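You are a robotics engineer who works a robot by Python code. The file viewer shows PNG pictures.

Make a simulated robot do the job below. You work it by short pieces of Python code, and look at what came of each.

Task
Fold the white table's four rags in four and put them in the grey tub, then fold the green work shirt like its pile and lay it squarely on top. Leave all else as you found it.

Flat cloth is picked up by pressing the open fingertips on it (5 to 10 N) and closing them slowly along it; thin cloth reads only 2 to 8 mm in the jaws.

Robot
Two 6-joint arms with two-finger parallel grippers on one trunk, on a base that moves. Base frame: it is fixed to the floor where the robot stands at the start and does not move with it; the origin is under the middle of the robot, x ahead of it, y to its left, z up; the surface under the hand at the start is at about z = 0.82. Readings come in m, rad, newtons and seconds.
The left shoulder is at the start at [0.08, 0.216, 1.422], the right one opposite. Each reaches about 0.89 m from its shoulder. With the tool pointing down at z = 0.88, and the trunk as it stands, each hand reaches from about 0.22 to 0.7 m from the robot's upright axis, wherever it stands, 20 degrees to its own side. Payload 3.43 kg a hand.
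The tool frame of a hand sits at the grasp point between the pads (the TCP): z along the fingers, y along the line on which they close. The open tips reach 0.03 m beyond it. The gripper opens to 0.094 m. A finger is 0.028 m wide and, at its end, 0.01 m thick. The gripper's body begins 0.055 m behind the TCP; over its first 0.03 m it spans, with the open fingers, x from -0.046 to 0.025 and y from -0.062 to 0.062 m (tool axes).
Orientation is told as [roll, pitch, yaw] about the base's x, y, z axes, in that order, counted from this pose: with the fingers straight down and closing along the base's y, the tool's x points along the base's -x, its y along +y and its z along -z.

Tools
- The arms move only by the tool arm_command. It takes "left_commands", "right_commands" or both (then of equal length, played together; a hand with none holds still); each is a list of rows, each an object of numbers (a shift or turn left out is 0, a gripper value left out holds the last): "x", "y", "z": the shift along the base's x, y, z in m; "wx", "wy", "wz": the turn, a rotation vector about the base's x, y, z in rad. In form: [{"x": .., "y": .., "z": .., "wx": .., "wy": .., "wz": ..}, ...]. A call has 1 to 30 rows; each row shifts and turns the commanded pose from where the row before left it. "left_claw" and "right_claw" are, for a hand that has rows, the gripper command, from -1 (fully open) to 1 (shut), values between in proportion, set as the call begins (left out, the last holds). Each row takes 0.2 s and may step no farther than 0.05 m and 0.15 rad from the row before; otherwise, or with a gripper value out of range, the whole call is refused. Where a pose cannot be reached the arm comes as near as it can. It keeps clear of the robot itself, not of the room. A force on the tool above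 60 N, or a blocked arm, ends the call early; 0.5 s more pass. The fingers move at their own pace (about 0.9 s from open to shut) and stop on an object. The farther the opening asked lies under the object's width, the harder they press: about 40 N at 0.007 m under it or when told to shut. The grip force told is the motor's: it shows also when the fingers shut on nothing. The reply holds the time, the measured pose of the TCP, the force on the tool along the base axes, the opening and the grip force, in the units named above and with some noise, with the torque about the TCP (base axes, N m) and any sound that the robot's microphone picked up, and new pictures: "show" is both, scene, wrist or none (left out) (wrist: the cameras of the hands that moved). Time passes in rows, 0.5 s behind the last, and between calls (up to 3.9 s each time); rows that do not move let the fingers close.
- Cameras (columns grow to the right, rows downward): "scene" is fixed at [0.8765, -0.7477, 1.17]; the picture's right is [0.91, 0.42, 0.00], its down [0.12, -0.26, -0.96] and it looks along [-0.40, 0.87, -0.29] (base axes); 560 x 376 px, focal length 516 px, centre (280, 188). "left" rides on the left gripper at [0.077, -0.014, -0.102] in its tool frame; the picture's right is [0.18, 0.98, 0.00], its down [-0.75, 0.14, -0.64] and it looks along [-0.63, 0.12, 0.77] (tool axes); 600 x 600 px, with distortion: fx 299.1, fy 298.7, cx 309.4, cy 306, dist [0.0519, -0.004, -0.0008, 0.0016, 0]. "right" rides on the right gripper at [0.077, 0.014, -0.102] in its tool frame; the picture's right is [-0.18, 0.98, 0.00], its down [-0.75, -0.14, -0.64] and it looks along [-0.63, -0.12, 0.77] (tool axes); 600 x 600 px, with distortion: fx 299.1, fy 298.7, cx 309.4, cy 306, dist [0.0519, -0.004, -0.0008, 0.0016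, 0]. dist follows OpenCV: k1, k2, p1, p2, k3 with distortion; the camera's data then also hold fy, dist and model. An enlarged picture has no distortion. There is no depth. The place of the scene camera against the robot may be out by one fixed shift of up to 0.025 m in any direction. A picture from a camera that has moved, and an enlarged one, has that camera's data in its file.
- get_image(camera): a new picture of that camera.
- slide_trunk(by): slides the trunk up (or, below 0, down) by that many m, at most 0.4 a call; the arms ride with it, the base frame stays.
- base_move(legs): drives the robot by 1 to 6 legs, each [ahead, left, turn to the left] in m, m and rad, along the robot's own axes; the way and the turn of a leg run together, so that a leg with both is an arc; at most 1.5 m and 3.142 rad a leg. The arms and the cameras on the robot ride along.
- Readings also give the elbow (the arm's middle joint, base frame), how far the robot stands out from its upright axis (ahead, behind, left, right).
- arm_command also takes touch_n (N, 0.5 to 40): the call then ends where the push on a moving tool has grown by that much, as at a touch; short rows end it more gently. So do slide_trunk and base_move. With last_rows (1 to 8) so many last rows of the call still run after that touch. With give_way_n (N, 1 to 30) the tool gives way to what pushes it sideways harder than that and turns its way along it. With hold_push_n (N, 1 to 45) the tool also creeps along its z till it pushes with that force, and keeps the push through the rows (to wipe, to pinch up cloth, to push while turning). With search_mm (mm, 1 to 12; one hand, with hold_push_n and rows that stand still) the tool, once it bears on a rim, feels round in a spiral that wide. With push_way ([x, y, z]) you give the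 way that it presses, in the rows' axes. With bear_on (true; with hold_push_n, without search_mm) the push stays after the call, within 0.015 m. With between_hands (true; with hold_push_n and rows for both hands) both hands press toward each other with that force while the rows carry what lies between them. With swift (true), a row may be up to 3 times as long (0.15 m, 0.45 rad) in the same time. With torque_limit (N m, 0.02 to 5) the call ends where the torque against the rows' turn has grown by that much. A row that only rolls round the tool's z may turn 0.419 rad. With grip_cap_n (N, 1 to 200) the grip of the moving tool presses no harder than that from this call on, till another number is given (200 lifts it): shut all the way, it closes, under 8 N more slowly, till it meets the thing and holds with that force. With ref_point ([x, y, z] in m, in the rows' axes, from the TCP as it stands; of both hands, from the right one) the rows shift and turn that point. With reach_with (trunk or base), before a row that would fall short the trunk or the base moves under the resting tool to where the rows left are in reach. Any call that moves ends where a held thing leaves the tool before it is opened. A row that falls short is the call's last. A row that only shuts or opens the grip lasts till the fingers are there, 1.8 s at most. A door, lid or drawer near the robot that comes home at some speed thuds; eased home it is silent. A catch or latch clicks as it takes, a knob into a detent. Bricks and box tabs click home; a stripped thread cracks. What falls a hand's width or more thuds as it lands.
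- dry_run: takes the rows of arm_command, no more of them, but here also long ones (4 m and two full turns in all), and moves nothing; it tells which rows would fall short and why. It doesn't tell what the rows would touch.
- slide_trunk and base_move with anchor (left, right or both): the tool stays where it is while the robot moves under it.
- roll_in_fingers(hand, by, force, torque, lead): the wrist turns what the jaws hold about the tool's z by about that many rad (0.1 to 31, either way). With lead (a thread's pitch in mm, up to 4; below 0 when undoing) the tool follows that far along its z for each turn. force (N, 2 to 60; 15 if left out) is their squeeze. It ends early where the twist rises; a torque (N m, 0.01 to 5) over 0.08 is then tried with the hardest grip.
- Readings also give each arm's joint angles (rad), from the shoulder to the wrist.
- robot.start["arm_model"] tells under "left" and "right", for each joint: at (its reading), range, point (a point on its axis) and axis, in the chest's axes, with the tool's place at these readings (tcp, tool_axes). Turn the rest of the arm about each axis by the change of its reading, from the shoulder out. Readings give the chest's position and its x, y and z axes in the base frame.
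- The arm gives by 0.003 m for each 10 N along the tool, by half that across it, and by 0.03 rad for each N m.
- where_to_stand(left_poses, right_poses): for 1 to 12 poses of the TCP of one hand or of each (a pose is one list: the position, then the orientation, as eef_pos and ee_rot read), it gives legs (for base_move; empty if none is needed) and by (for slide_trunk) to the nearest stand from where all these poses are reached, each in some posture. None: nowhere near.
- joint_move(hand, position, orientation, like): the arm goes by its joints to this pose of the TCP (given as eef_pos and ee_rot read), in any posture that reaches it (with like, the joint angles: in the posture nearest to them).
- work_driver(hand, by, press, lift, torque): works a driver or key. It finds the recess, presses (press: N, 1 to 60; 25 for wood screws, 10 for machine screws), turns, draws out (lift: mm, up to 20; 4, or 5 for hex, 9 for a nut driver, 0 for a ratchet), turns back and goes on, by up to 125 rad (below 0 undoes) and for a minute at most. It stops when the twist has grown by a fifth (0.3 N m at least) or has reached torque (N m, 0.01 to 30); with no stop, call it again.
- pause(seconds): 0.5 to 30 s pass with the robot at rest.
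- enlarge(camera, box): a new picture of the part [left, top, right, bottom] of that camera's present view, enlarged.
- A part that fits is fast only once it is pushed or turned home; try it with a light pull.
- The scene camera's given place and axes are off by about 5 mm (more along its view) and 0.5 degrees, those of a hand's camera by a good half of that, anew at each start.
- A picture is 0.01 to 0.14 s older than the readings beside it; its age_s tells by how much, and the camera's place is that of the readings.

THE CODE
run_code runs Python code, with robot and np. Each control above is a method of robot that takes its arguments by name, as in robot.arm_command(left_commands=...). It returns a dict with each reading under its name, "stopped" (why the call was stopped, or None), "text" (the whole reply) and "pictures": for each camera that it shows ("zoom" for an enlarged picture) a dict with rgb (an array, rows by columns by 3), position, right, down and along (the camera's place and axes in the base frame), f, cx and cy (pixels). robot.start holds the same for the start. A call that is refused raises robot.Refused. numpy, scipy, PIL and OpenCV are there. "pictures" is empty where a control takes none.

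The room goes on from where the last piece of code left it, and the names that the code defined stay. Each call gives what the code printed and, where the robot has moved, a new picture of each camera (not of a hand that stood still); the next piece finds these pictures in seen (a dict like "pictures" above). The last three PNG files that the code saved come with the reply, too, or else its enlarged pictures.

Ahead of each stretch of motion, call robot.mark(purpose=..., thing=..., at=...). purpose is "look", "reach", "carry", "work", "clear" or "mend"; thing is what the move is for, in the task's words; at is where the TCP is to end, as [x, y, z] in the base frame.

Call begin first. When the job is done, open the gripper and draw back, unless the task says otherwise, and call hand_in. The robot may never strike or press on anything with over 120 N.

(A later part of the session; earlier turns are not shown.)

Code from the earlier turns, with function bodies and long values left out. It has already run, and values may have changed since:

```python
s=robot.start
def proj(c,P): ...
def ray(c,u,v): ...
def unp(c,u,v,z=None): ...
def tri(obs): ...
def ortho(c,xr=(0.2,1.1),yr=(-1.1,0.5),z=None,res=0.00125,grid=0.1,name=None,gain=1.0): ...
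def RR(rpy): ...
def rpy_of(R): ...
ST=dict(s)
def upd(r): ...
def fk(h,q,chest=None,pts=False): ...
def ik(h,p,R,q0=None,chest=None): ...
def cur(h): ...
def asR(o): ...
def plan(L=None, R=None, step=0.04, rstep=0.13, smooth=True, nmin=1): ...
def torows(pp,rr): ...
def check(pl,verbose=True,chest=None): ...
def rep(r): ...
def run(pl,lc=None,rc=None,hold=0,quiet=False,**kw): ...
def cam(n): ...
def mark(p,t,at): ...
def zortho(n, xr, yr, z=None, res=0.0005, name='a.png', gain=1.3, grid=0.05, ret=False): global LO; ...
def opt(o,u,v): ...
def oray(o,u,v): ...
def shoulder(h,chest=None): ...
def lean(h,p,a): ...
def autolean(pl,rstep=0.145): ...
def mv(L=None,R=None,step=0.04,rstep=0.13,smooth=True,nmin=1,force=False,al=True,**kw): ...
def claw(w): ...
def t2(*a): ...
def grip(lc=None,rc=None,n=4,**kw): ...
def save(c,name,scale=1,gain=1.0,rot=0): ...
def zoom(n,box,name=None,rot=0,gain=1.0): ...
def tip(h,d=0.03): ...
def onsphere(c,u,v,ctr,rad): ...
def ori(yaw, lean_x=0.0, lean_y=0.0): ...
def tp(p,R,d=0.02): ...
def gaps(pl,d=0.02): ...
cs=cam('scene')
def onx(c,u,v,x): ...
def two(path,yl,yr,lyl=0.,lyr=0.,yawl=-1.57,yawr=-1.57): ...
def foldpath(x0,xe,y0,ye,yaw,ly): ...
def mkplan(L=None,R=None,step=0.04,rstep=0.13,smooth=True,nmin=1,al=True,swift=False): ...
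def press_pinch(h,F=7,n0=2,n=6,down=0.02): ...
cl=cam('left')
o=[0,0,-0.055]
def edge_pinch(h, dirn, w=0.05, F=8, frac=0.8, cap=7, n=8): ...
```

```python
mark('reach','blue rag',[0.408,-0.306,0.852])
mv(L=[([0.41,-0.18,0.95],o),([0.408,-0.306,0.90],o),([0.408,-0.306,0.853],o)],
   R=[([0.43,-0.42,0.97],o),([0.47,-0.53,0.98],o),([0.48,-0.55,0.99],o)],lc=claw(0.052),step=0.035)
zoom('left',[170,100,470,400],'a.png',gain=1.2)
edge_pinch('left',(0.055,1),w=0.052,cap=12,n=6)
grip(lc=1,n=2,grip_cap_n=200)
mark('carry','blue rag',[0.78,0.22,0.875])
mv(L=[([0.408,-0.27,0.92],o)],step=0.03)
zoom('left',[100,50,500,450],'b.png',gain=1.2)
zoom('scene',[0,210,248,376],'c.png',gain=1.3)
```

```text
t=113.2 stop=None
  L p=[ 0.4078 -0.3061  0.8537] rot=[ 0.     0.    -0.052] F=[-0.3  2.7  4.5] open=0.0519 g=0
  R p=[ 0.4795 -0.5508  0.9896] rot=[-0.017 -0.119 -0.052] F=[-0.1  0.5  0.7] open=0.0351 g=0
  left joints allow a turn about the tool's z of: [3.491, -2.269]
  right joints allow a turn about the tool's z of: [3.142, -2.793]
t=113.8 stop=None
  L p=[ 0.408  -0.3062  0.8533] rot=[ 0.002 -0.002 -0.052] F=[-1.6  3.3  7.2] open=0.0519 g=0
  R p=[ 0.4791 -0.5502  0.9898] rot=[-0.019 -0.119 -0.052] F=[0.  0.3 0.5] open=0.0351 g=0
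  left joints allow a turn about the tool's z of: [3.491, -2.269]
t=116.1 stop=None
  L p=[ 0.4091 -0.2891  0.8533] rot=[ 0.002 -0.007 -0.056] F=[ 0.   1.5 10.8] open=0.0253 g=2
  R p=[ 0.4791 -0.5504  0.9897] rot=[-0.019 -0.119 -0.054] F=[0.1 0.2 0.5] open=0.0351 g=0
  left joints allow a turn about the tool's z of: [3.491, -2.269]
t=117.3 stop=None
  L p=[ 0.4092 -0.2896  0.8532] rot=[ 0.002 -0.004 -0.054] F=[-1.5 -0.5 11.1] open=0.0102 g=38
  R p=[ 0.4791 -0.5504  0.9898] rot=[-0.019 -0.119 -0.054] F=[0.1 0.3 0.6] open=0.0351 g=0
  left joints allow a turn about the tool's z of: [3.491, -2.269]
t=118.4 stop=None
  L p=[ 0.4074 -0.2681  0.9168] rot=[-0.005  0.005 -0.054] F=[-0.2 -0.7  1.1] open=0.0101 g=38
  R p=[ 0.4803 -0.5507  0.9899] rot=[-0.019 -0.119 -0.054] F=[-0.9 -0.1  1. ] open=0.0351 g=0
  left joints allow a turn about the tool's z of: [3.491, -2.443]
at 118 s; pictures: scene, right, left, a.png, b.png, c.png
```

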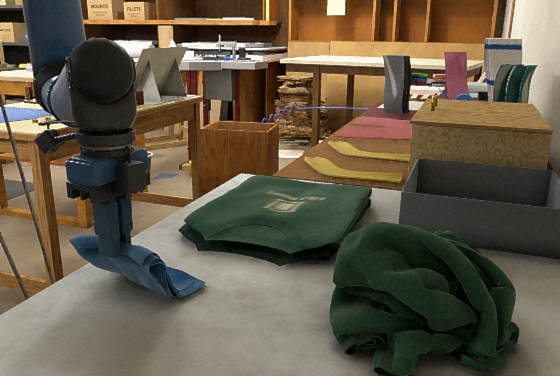

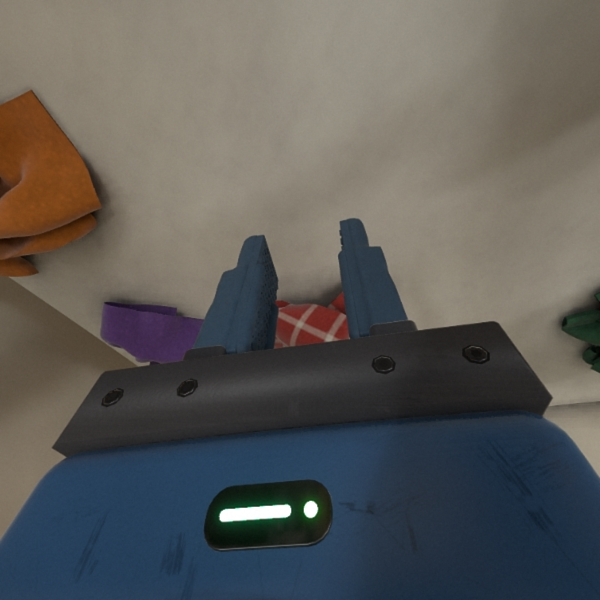

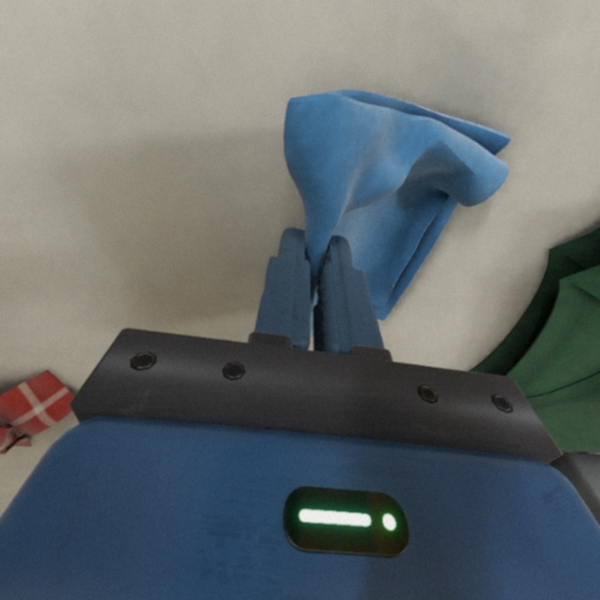

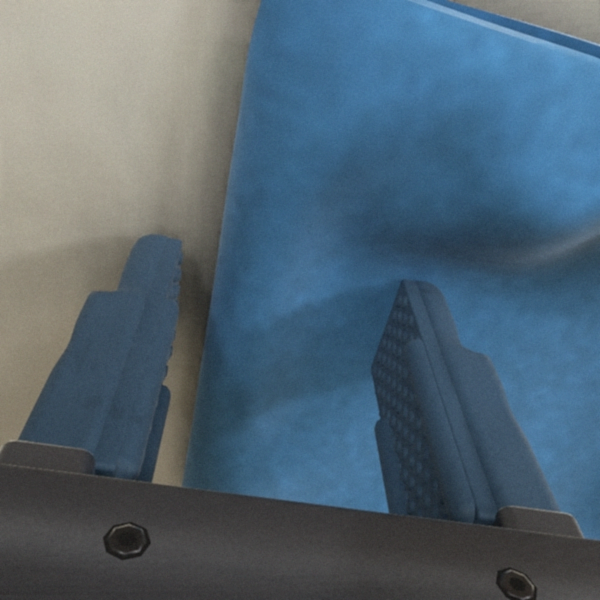

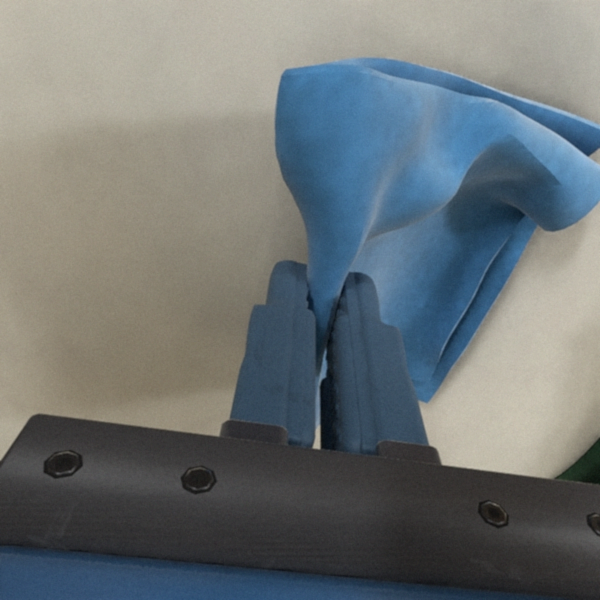

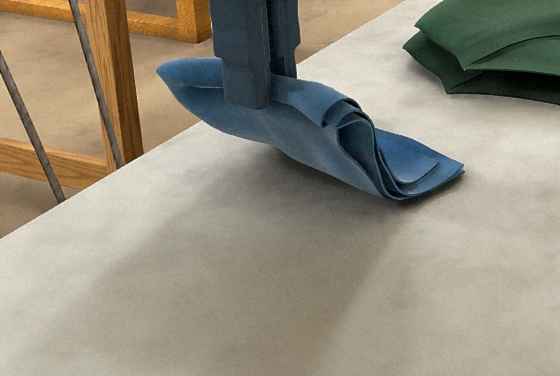

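```python
L0=s['pictures']['left'];S0=s['pictures']['scene']
print('rim near right',tri([(L0,248,319),(S0,401,192)]))
print('rim near left',tri([(L0,516,340),(S0,418,159)]))
print('bottom',unp(L0,259,269),unp(L0,478,288))
for uv in [(401,192),(418,159),(552,169),(560,207)]: print(uv,unp(S0,*uv,0.915).round(3))
for bx,by,dz in [(0,0,0),(0,0,-0.15),(0.05,0,-0.15),(0.05,0,-0.2),(0.08,-0.02,-0.15),(0.08,-0.02,-0.2)]:
    ch=np.array([bx,by,1.4219+dz]);res=[]
    for p in ([0.78,0.33,1.06],[0.78,0.33,0.96],[0.78,0.22,0.87],[0.80,0.22,0.87],[0.83,0.22,0.87]):
        for a in np.arange(0,1,0.05):
            q,e,er=ik('left',np.array(p),RR([0,-a,0]),chest=ch)
            if e<0.001 and er<0.01 and q[3]>0.15: res.append(round(float(a),2));break
        else: res.append(None)
    print(bx,by,dz,res)
```

```text
rim near right (array([0.70649813, 0.11654632, 0.9012662 ]), [0.001166725908890385, 0.0011667259088903622])
rim near left (array([0.68644387, 0.38555576, 0.89884068]), [0.00041684215721765253, 0.00041684215721772723])
bottom [0.70060545 0.1160228  0.82      ] [0.68007005 0.37772675 0.82      ]
(401, 192) [0.716 0.075 0.915]
(418, 159) [0.698 0.319 0.915]
(552, 169) [0.947 0.346 0.915]
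(560, 207) [0.95  0.1   0.915]
0 0 0 [0.25, 0.45, None, None, None]
0 0 -0.15 [0.15, 0.2, 0.25, 0.35, 0.55]
0.05 0 -0.15 [0.0, 0.0, 0.0, 0.1, 0.25]
0.05 0 -0.2 [0.25, 0.0, 0.0, 0.05, 0.2]
0.08 -0.02 -0.15 [0.25, 0.0, 0.0, 0.0, 0.1]
0.08 -0.02 -0.2 [0.4, 0.0, 0.0, 0.0, 0.05]
at 118 s; pictures: none, as the robot has not moved
```

```python
def drive_to(x,y,th=0.0,**kw):
    bx,by,bt=ST['robot x, y, heading'];d=np.array([x-bx,y-by]);c,s_=np.cos(bt),np.sin(bt)
    r=upd(robot.base_move(legs=[[float(c*d[0]+s_*d[1]),float(-s_*d[0]+c*d[1]),float(th-bt)]],**kw));rep(r);print('  base',r['robot x, y, heading'],r['chest position']);return r
def trunk_to(dz,**kw):
    r=upd(robot.slide_trunk(by=float(1.4219+dz-ST['chest position'][2]),**kw));rep(r);return r
oT=[0,0,0.072]
mv(L=[([0.43,-0.255,0.99],o),([0.56,-0.12,1.06],o),([0.70,0.08,1.08],oT)])
drive_to(0.08,-0.01)
OT=zortho('left',(0.62,1.02),(0.06,0.46),name='a.png',gain=1.2)
zoom('scene',[330,60,560,290],'b.png',gain=1.3)
```

```text
t=121.9 stop=None
  L p=[0.7001 0.0795 1.0801] rot=[ 0.002 -0.005  0.072] F=[-1.1  1.   0.6] open=0.0099 g=38
  R p=[ 0.4799 -0.5508  0.9898] rot=[-0.019 -0.119 -0.054] F=[-0.4 -0.5  0.7] open=0.0351 g=0
  left joints allow a turn about the tool's z of: [2.793, -2.967]
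t=124.4 stop=None
  L p=[0.7808 0.322  1.0793] rot=[ 0.    -0.003  0.072] F=[ 0.5  0.9 -1. ] open=0.0099 g=38
  R p=[ 0.5602 -0.3083  0.9899] rot=[-0.021 -0.119 -0.054] F=[-0.6 -0.5  0.8] open=0.0351 g=0
  base [0.0784, -0.0066, 0.0] [0.081, -0.0074, 1.4219]
at 126 s; pictures: scene, right, left, a.png, b.png
```

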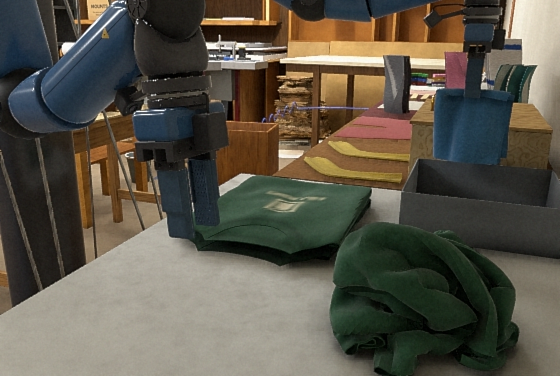

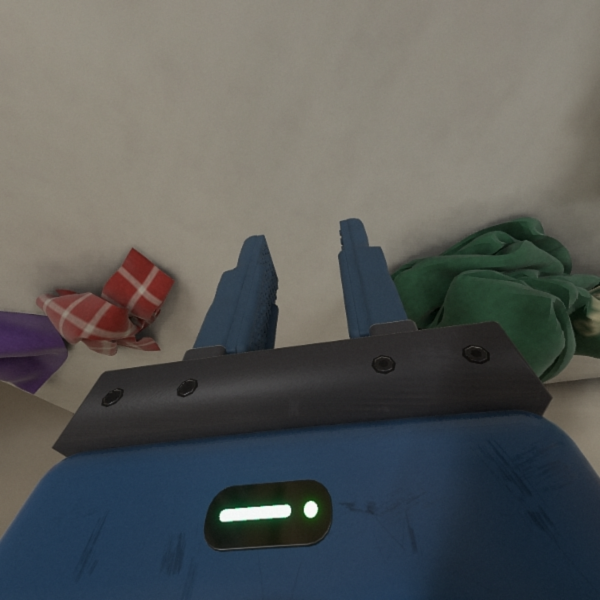

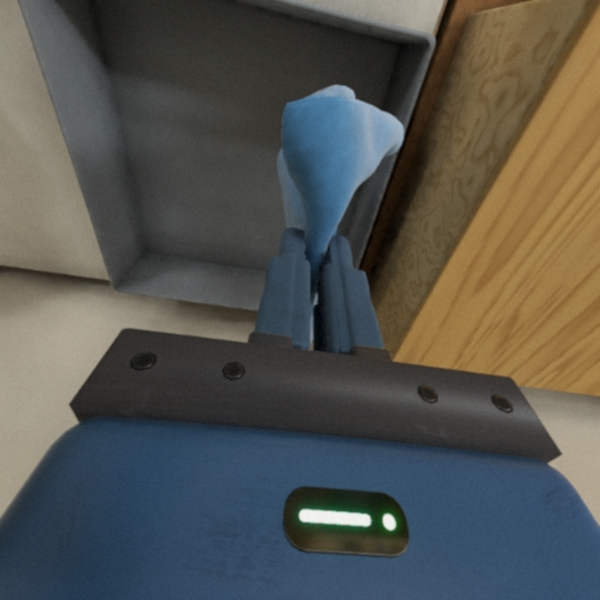

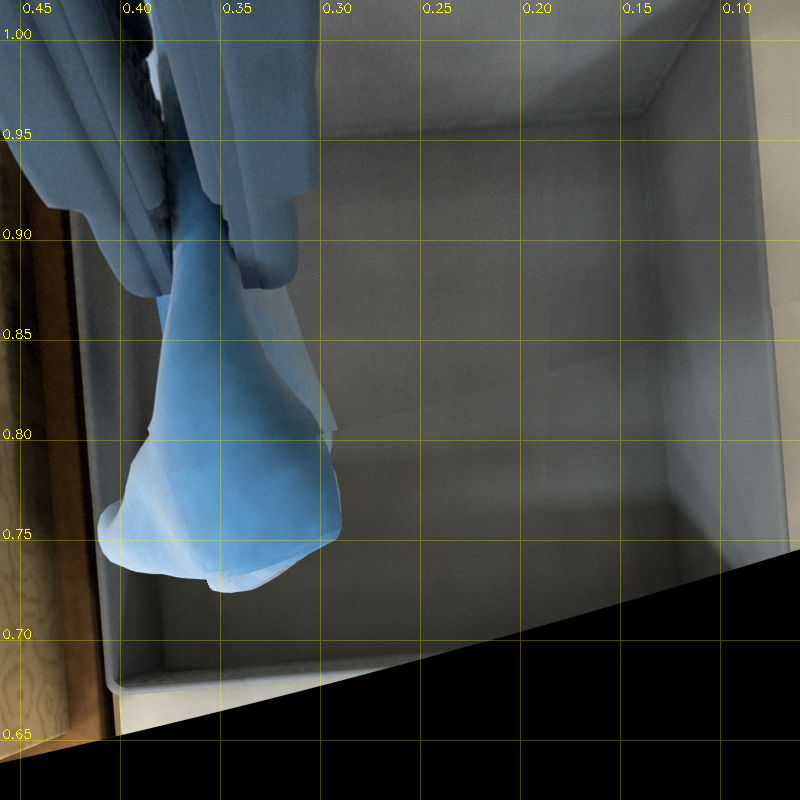

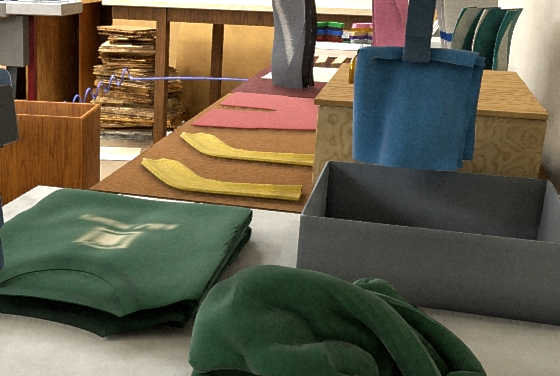

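```python
trunk_to(-0.08)
oT2=[0.15,0,0.072]
mv(L=[([0.787,0.335,0.99],oT),([0.789,0.305,0.96],oT),([0.793,0.245,0.912],oT),([0.797,0.192,0.868],oT)],step=0.022)
zoom('left',[100,0,560,420],'a.png',gain=1.3)
```

```text
t=127.4 stop=None
  L p=[0.7809 0.3206 1.0004] rot=[ 0.002 -0.005  0.07 ] F=[ 1.2  0.2 -0.8] open=0.0099 g=38
  R p=[ 0.5601 -0.3098  0.9104] rot=[-0.019 -0.119 -0.054] F=[-0.7 -0.2  0.2] open=0.0351 g=0
t=130.3 stop=None
  L p=[0.796  0.1921 0.8673] rot=[-0.007 -0.037  0.072] F=[-0.4  1.6  1.5] open=0.0099 g=37
  R p=[ 0.5599 -0.3096  0.91  ] rot=[-0.019 -0.119 -0.054] F=[-0.6  0.1  0.1] open=0.0351 g=0
  left joints allow a turn about the tool's z of: [2.967, -2.793]
at 130 s; pictures: scene, right, left, a.png
```

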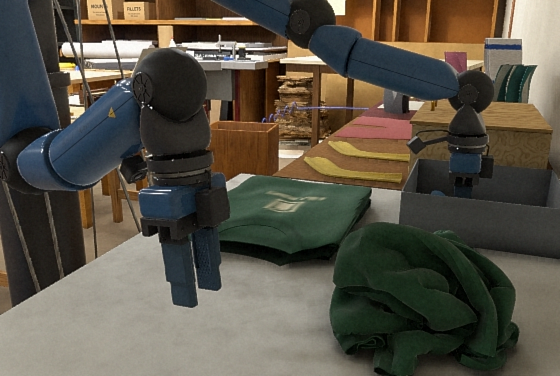

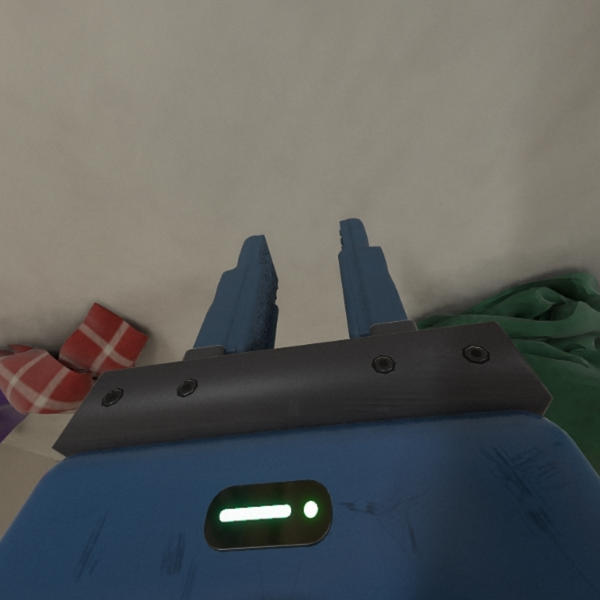

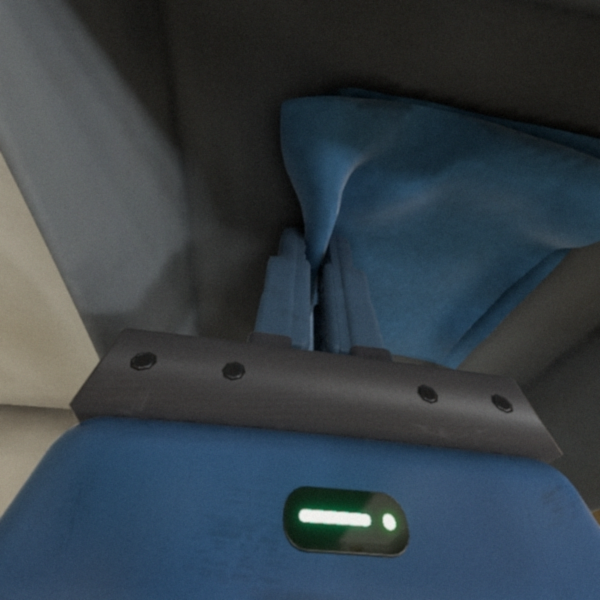

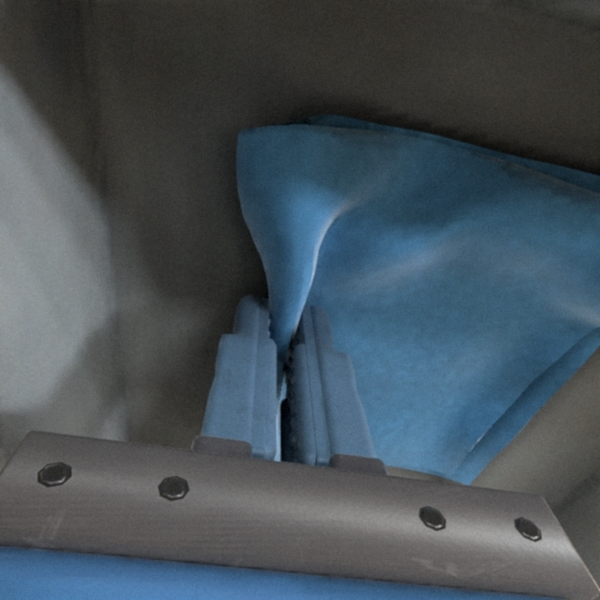

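```python
mark('clear','blue rag',[0.75,0.23,1.0])
grip(lc=claw(0.045),n=2)
mv(L=[([0.795,0.183,0.90],oT),([0.78,0.20,0.96],oT),([0.75,0.23,1.0],oT)],step=0.03)
OT=zortho('left',(0.65,1.0),(0.06,0.46),name='a.png',gain=1.4,z=0.83)
```

```text
t=131.4 stop=None
  L p=[0.7962 0.192  0.868 ] rot=[-0.007 -0.037  0.072] F=[-0.2  1.4  1.9] open=0.0449 g=0
  R p=[ 0.5598 -0.3097  0.9099] rot=[-0.019 -0.119 -0.054] F=[-0.6  0.   0. ] open=0.0351 g=0
  left joints allow a turn about the tool's z of: [2.967, -2.793]
t=133.1 stop=None
  L p=[0.7498 0.23   0.9999] rot=[ 0.002 -0.002  0.072] F=[-1.1  0.4  0.4] open=0.0449 g=0
  R p=[ 0.5595 -0.3095  0.9101] rot=[-0.019 -0.119 -0.054] F=[-0.3 -0.2  0. ] open=0.0351 g=0
  left joints allow a turn about the tool's z of: [2.967, -2.967]
at 133 s; pictures: scene, left, a.png
```

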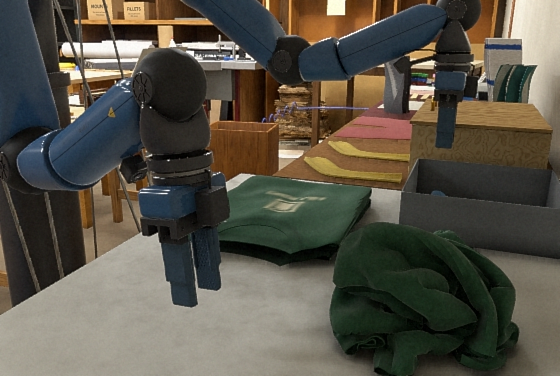

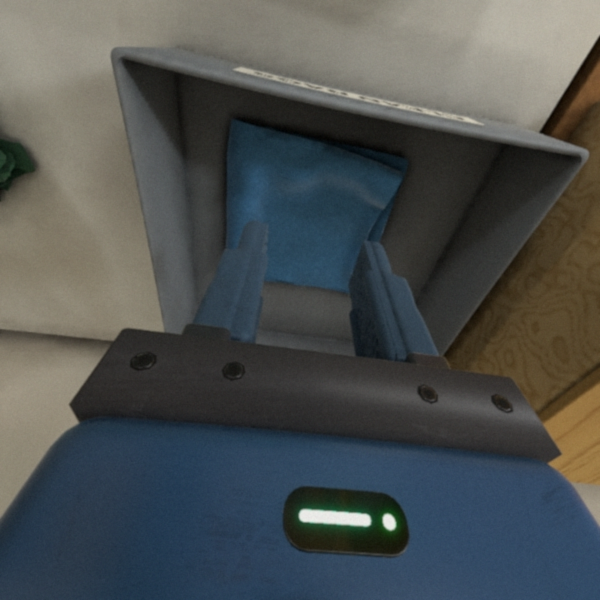

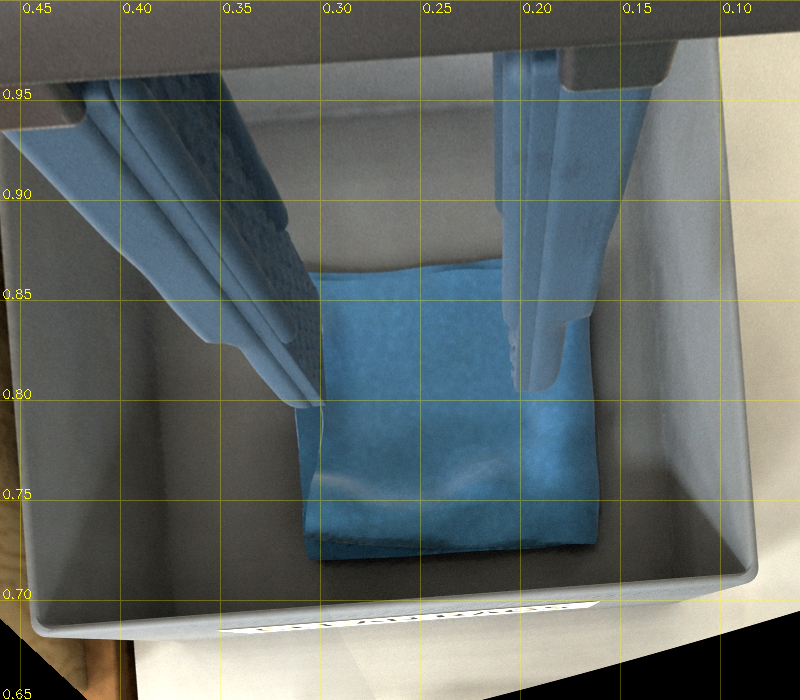

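```python
mark('reach','red rag',[0.63,-0.51,0.853])
trunk_to(0.0)
drive_to(0.02,-0.27)
mv(L=[([0.55,-0.02,1.04],[0,0,0]),([0.40,0.02,1.02],[0,0,0])],R=[([0.56,-0.55,0.98],[0,0,-0.4]),([0.61,-0.51,0.95],[0,0,-1.0])],rc=claw(0.04))
OP=zortho('left',(0.27,0.7),(-0.15,0.36),name='b.png',gain=1.2,z=0.87,res=0.0006)
OR=zortho('right',(0.55,0.85),(-0.75,-0.42),name='a.png',gain=1.3,res=0.0004)
```

```text
t=134.6 stop=None
  L p=[0.7498 0.2296 1.0786] rot=[0.004 0.    0.072] F=[-0.3  0.2  1.8] open=0.0449 g=0
  R p=[ 0.5592 -0.3099  0.9896] rot=[-0.019 -0.119 -0.054] F=[-0.9 -1.1 -0.3] open=0.0351 g=0
t=137.4 stop=None
  L p=[ 0.6916 -0.0329  1.0798] rot=[0.003 0.    0.075] F=[ 0.4 -0.3 -0.6] open=0.0449 g=0
  R p=[ 0.5033 -0.5729  0.9898] rot=[-0.017 -0.119 -0.051] F=[-0.7  0.   0. ] open=0.0351 g=0
  base [0.0207, -0.272, 0.003] [0.0229, -0.2743, 1.422]
t=139.7 stop=None
  L p=[0.3996 0.0213 1.0203] rot=[ 0.061 -0.237 -0.012] F=[ 1.3  1.7 -0.7] open=0.0449 g=0
  R p=[ 0.6097 -0.5086  0.9506] rot=[-0.005  0.    -1.   ] F=[-0.2 -1.4  1.2] open=0.0400 g=0
  left joints allow a turn about the tool's z of: [2.618, -3.142]
  right joints allow a turn about the tool's z of: [1.92, -3.84]
at 140 s; pictures: scene, right, left, b.png, a.png
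```

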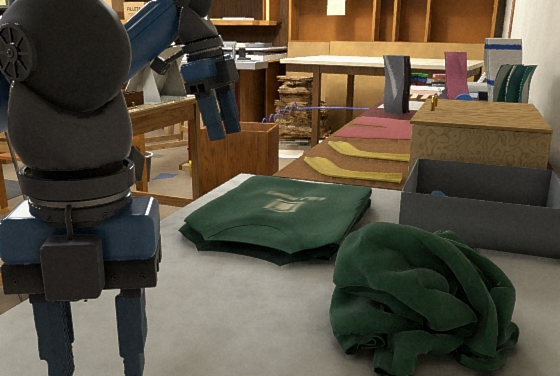

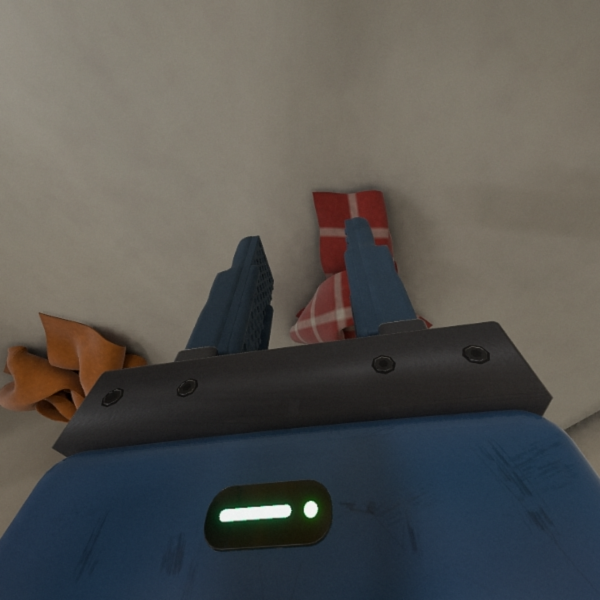

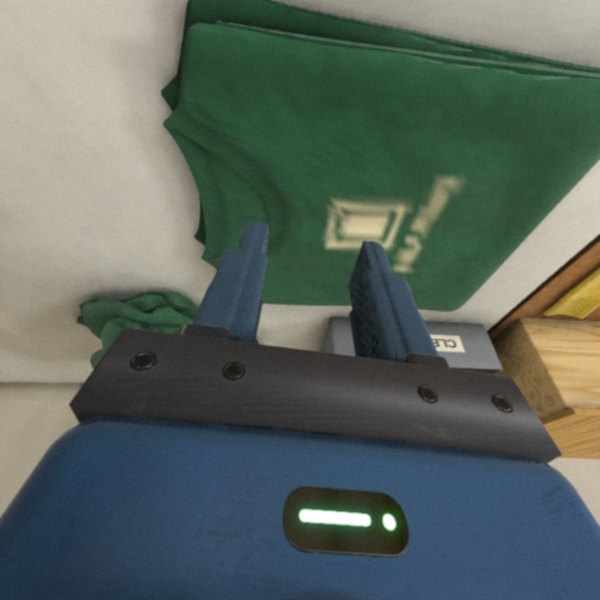

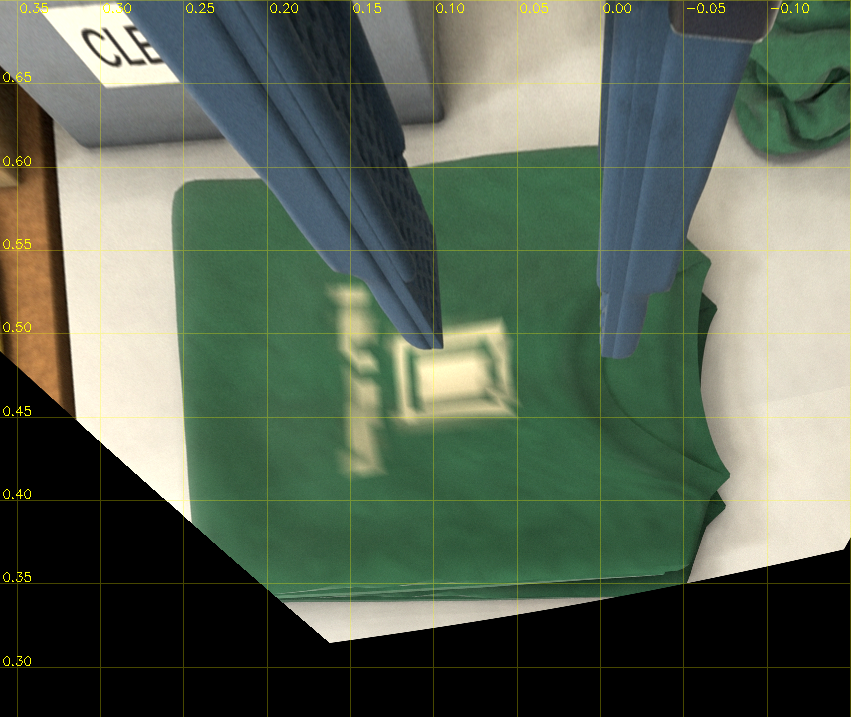

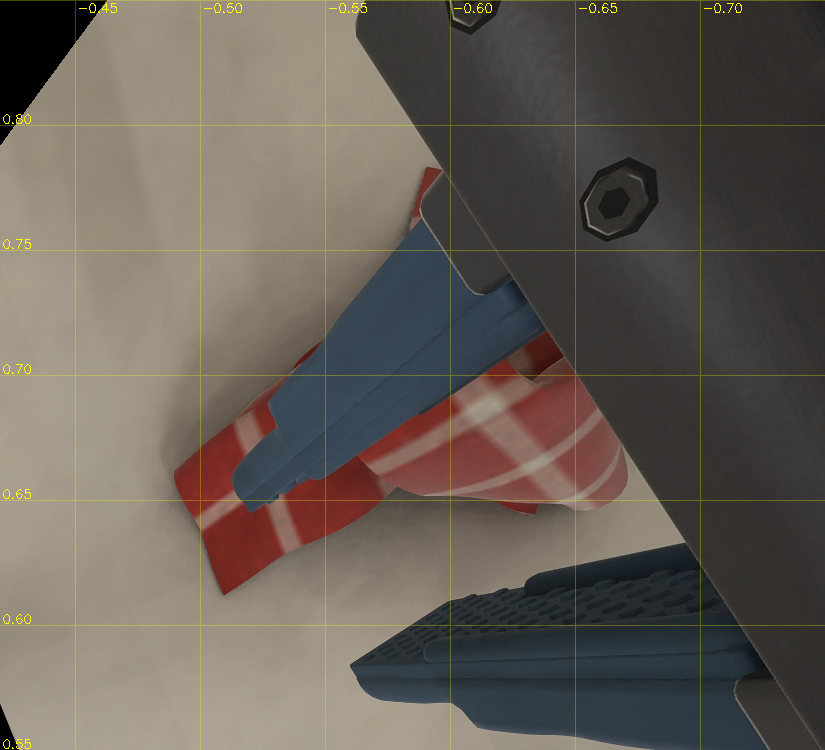

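```python
def yaw_for(b,near):
    y=np.arctan2(-b[0],b[1]);c=[y+k*np.pi for k in(-2,-1,0,1,2)];return float(min(c,key=lambda v:abs(v-near)))
def pinch(h,b,w,F=7,frac=0.8,cap=12,n=6):
    b=np.array(b,float)/np.linalg.norm(b);k=h+'_commands';d=b*(w-0.008)/2*frac;m=n-2
    rows=[{'x':0.}]+[dict(x=d[0]/m,y=d[1]/m)]*m+[{'x':0.}]
    r=upd(robot.arm_command(**{k:rows,h+'_claw':1},hold_push_n=F,grip_cap_n=cap))
    print('  slow close',r[h+'_opening'],np.round(r[h+'_ft_force'],1),np.round(r[h+'_eef_pos'],4),r['stopped'])
    r=upd(robot.arm_command(**{k:[{'x':0.}]*2,h+'_claw':1},grip_cap_n=200));rep(r);return r
b=np.array([0.94,-0.33]);yw=yaw_for(b,-1.5);c0=np.array([0.612,-0.509])+b*0.014
mv(R=[([*c0,0.89],[0,0,yw]),([*c0,0.8525],[0,0,yw])],rc=claw(0.036),step=0.03)
zoom('right',[190,130,430,370],'a.png',gain=1.4)
pinch('right',b,0.036)
zoom('right',[190,130,430,370],'b.png',gain=1.4)
mark('work','red rag',[0.60,-0.40,1.22])
mv(R=[([0.625,-0.50,0.93],[0,0,yw])],step=0.03)
zoom('right',[110,50,510,450],'c.png',gain=1.4)
```

```text
t=142.0 stop=None
  L p=[0.3992 0.0209 1.0203] rot=[ 0.063 -0.236 -0.01 ] F=[0.3 2.  1.3] open=0.0449 g=0
  R p=[ 0.626  -0.514   0.8537] rot=[ 0.005 -0.002 -1.908] F=[-0.2 -0.6  4.3] open=0.0361 g=0
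  right joints allow a turn about the tool's z of: [1.047, -4.712]
  slow close 0.0 [-2.8 -0.4  7.6] [ 0.636  -0.5176  0.8534] None
t=146.2 stop=None
  L p=[0.3987 0.0211 1.0203] rot=[ 0.063 -0.236 -0.01 ] F=[-0.4  2.1  1. ] open=0.0449 g=0
  R p=[ 0.6361 -0.5176  0.8534] rot=[ 0.009  0.002 -1.915] F=[-2.8 -0.4  7.5] open=0.0000 g=8
  right joints allow a turn about the tool's z of: [1.047, -4.712]
t=147.3 stop=None
  L p=[0.3997 0.0208 1.0202] rot=[ 0.063 -0.234 -0.01 ] F=[-2.   2.9  0.7] open=0.0449 g=0
  R p=[ 0.6246 -0.5001  0.9266] rot=[-0.005 -0.003 -1.897] F=[-0.5 -0.9 -0.2] open=0.0000 g=7
  right joints allow a turn about the tool's z of: [1.047, -4.887]
at 147 s; pictures: scene, right, a.png, b.png, c.png
```

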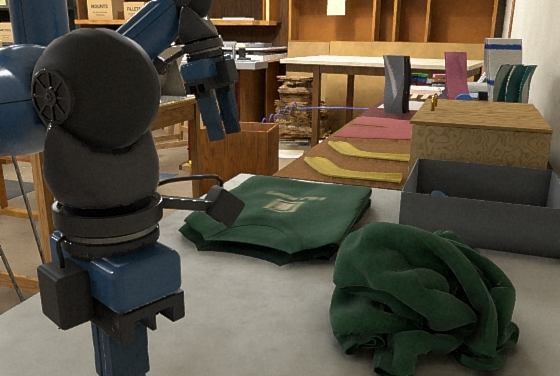

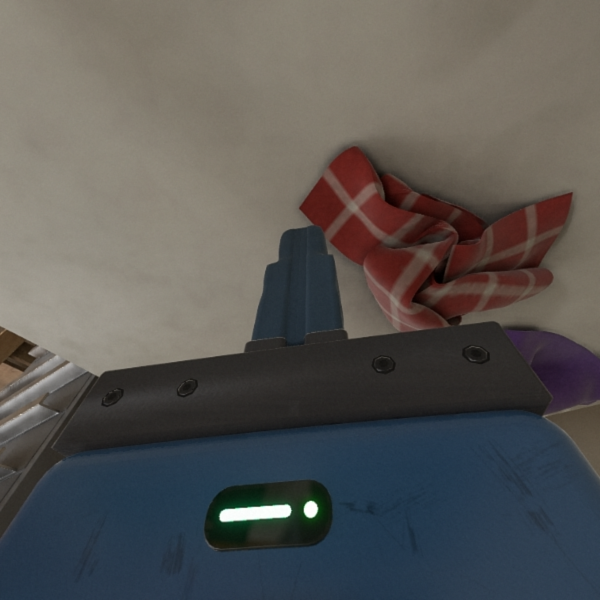

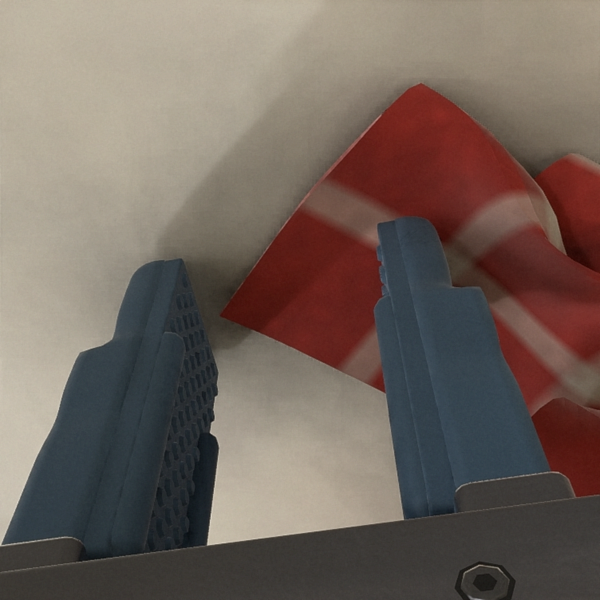

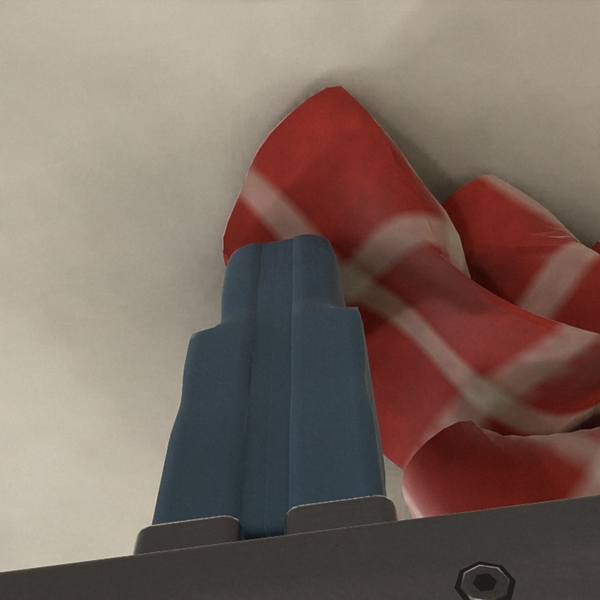

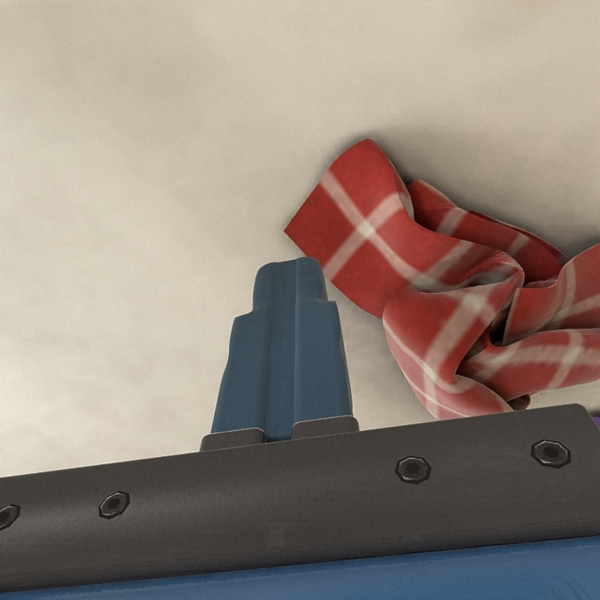

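```python
cr=cam('right');C=unp(cr,300,209,0.823);print(C,unp(cr,357,147,0.83),unp(cr,362,263,0.823))
c0=C[:2]+b*(0.007+0.0265)
mark('mend','red rag',[*c0,0.853])
mv(R=[([*c0,0.89],[0,0,yw]),([*c0,0.853],[0,0,yw])],rc=claw(0.053),step=0.025)
zoom('right',[170,110,450,390],'a.png',gain=1.4)
pinch('right',b,0.053,frac=0.0,F=8,n=7)
zoom('right',[170,110,450,390],'b.png',gain=1.4)
```

```text
[ 0.61577945 -0.50012711  0.823     ] [ 0.66573671 -0.48216563  0.83      ] [ 0.6365825  -0.56239314  0.823     ]
t=148.5 stop=None
  L p=[0.3993 0.0209 1.0203] rot=[ 0.063 -0.236 -0.01 ] F=[-0.4  3.3  0.4] open=0.0449 g=0
  R p=[ 0.6473 -0.5112  0.8551] rot=[ 0.004 -0.002 -1.911] F=[-0.2 -0.7  4.9] open=0.0532 g=0
  right joints allow a turn about the tool's z of: [1.047, -4.887]
  slow close 0.0098 [ 0.1 -0.2  7.8] [ 0.6481 -0.5113  0.8553] None
t=154.5 stop=None
  L p=[0.399  0.0209 1.0203] rot=[ 0.063 -0.236 -0.01 ] F=[-0.9  2.9  1.4] open=0.0449 g=0
  R p=[ 0.6478 -0.5113  0.8553] rot=[ 0.    -0.002 -1.911] F=[-0.9 -1.1  7.6] open=0.0035 g=40
  right joints allow a turn about the tool's z of: [1.047, -4.887]
at 154 s; pictures: scene, right, a.png, b.png
```

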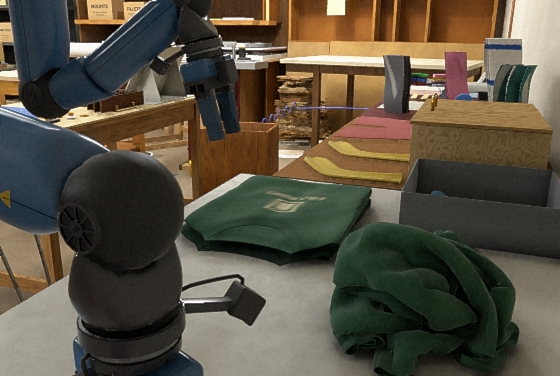

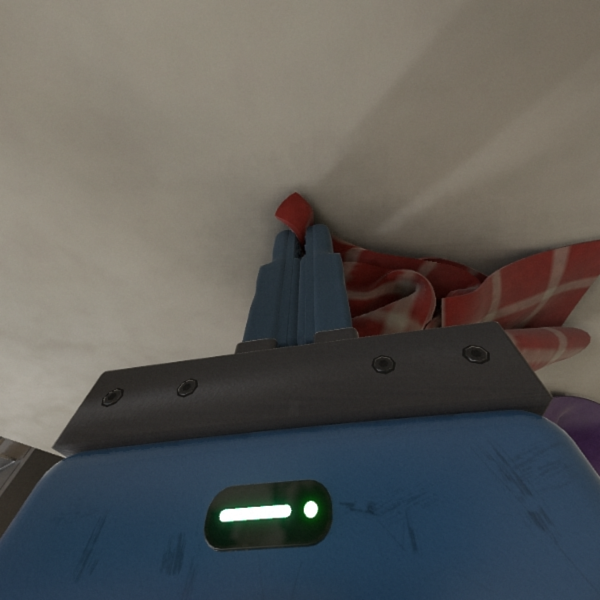

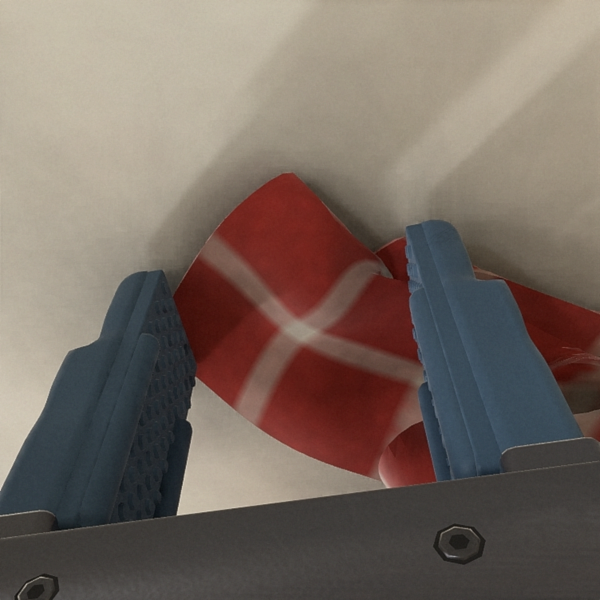

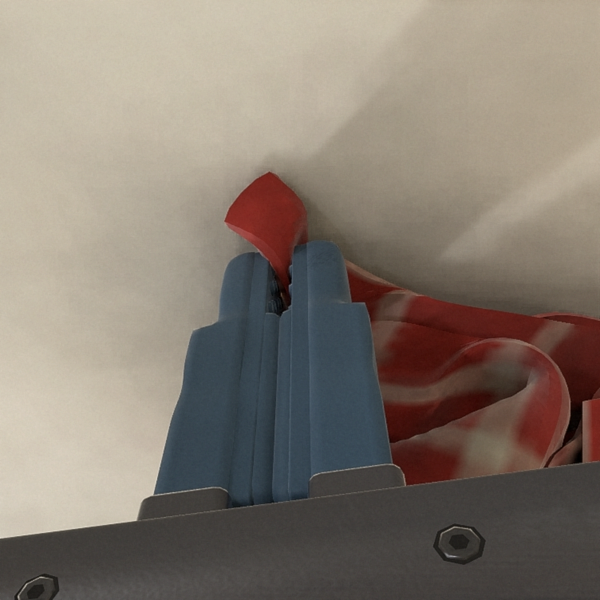

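```python
mark('work','red rag',[0.62,-0.40,1.2])
oH=[0,-1.25,-0.85]
mv(R=[([0.65,-0.51,0.98],[0,0,yw]),([0.64,-0.46,1.12],ori(yw,0.25)),([0.61,-0.41,1.21],ori(yw,0.55))],
   L=[([0.40,-0.04,1.01],[0,-0.5,-0.3]),([0.42,-0.14,1.0],[0,-0.9,-0.6]),([0.455,-0.22,0.98],oH)],lc=claw(0.045),step=0.035)
def look3(gl=1.2,gr=1.4,gs=1.3):
    global cs,cl,cr
    cs=cam('scene');cl=cam('left');cr=cam('right')
    save(cs,'a.png',2,gs);save(cl,'b.png',1.5,gl);save(cr,'c.png',1.5,gr)
```

```text
t=157.4 stop=None
  L p=[ 0.4561 -0.219   0.9798] rot=[-0.003 -1.244 -0.845] F=[-2.8  2.4 -3.7] open=0.0449 g=0
  R p=[ 0.6091 -0.4098  1.2058] rot=[ 0.593  0.21  -1.847] F=[-0.9 -0.9 -0.9] open=0.0032 g=40
  left joints allow a turn about the tool's z of: [1.745, -4.189]
  right joints allow a turn about the tool's z of: [0.873, -4.887]
at 157 s; pictures: scene, right, left
```

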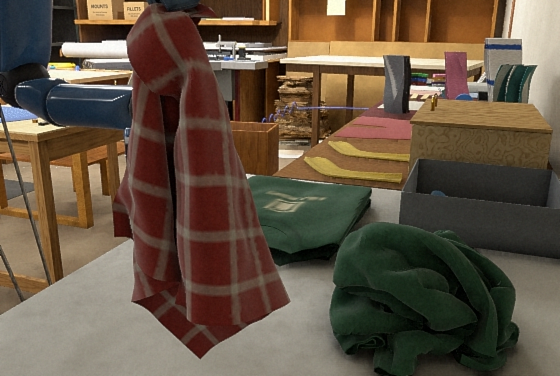

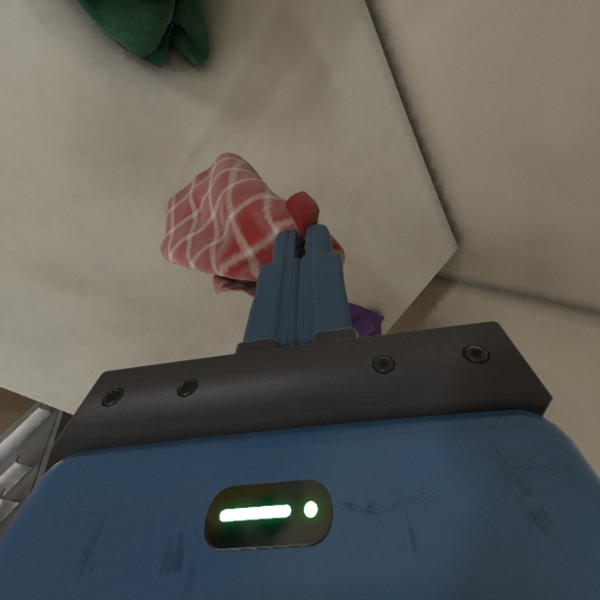

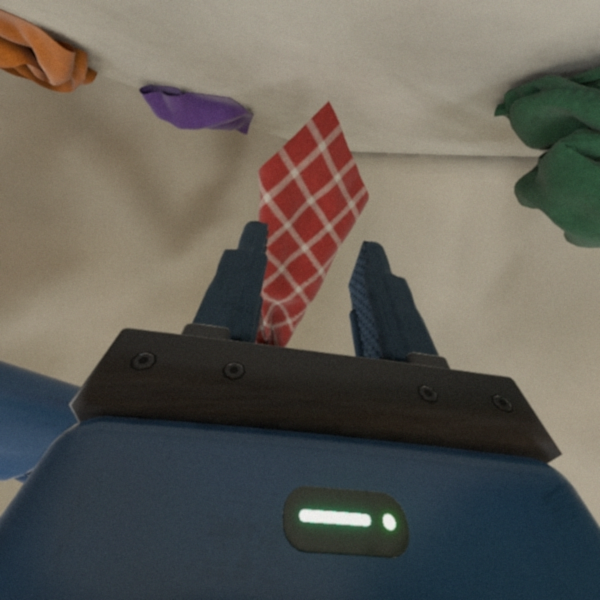

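```python
look3()
```

```text
at 159 s; pictures: a.png, b.png, c.png
```

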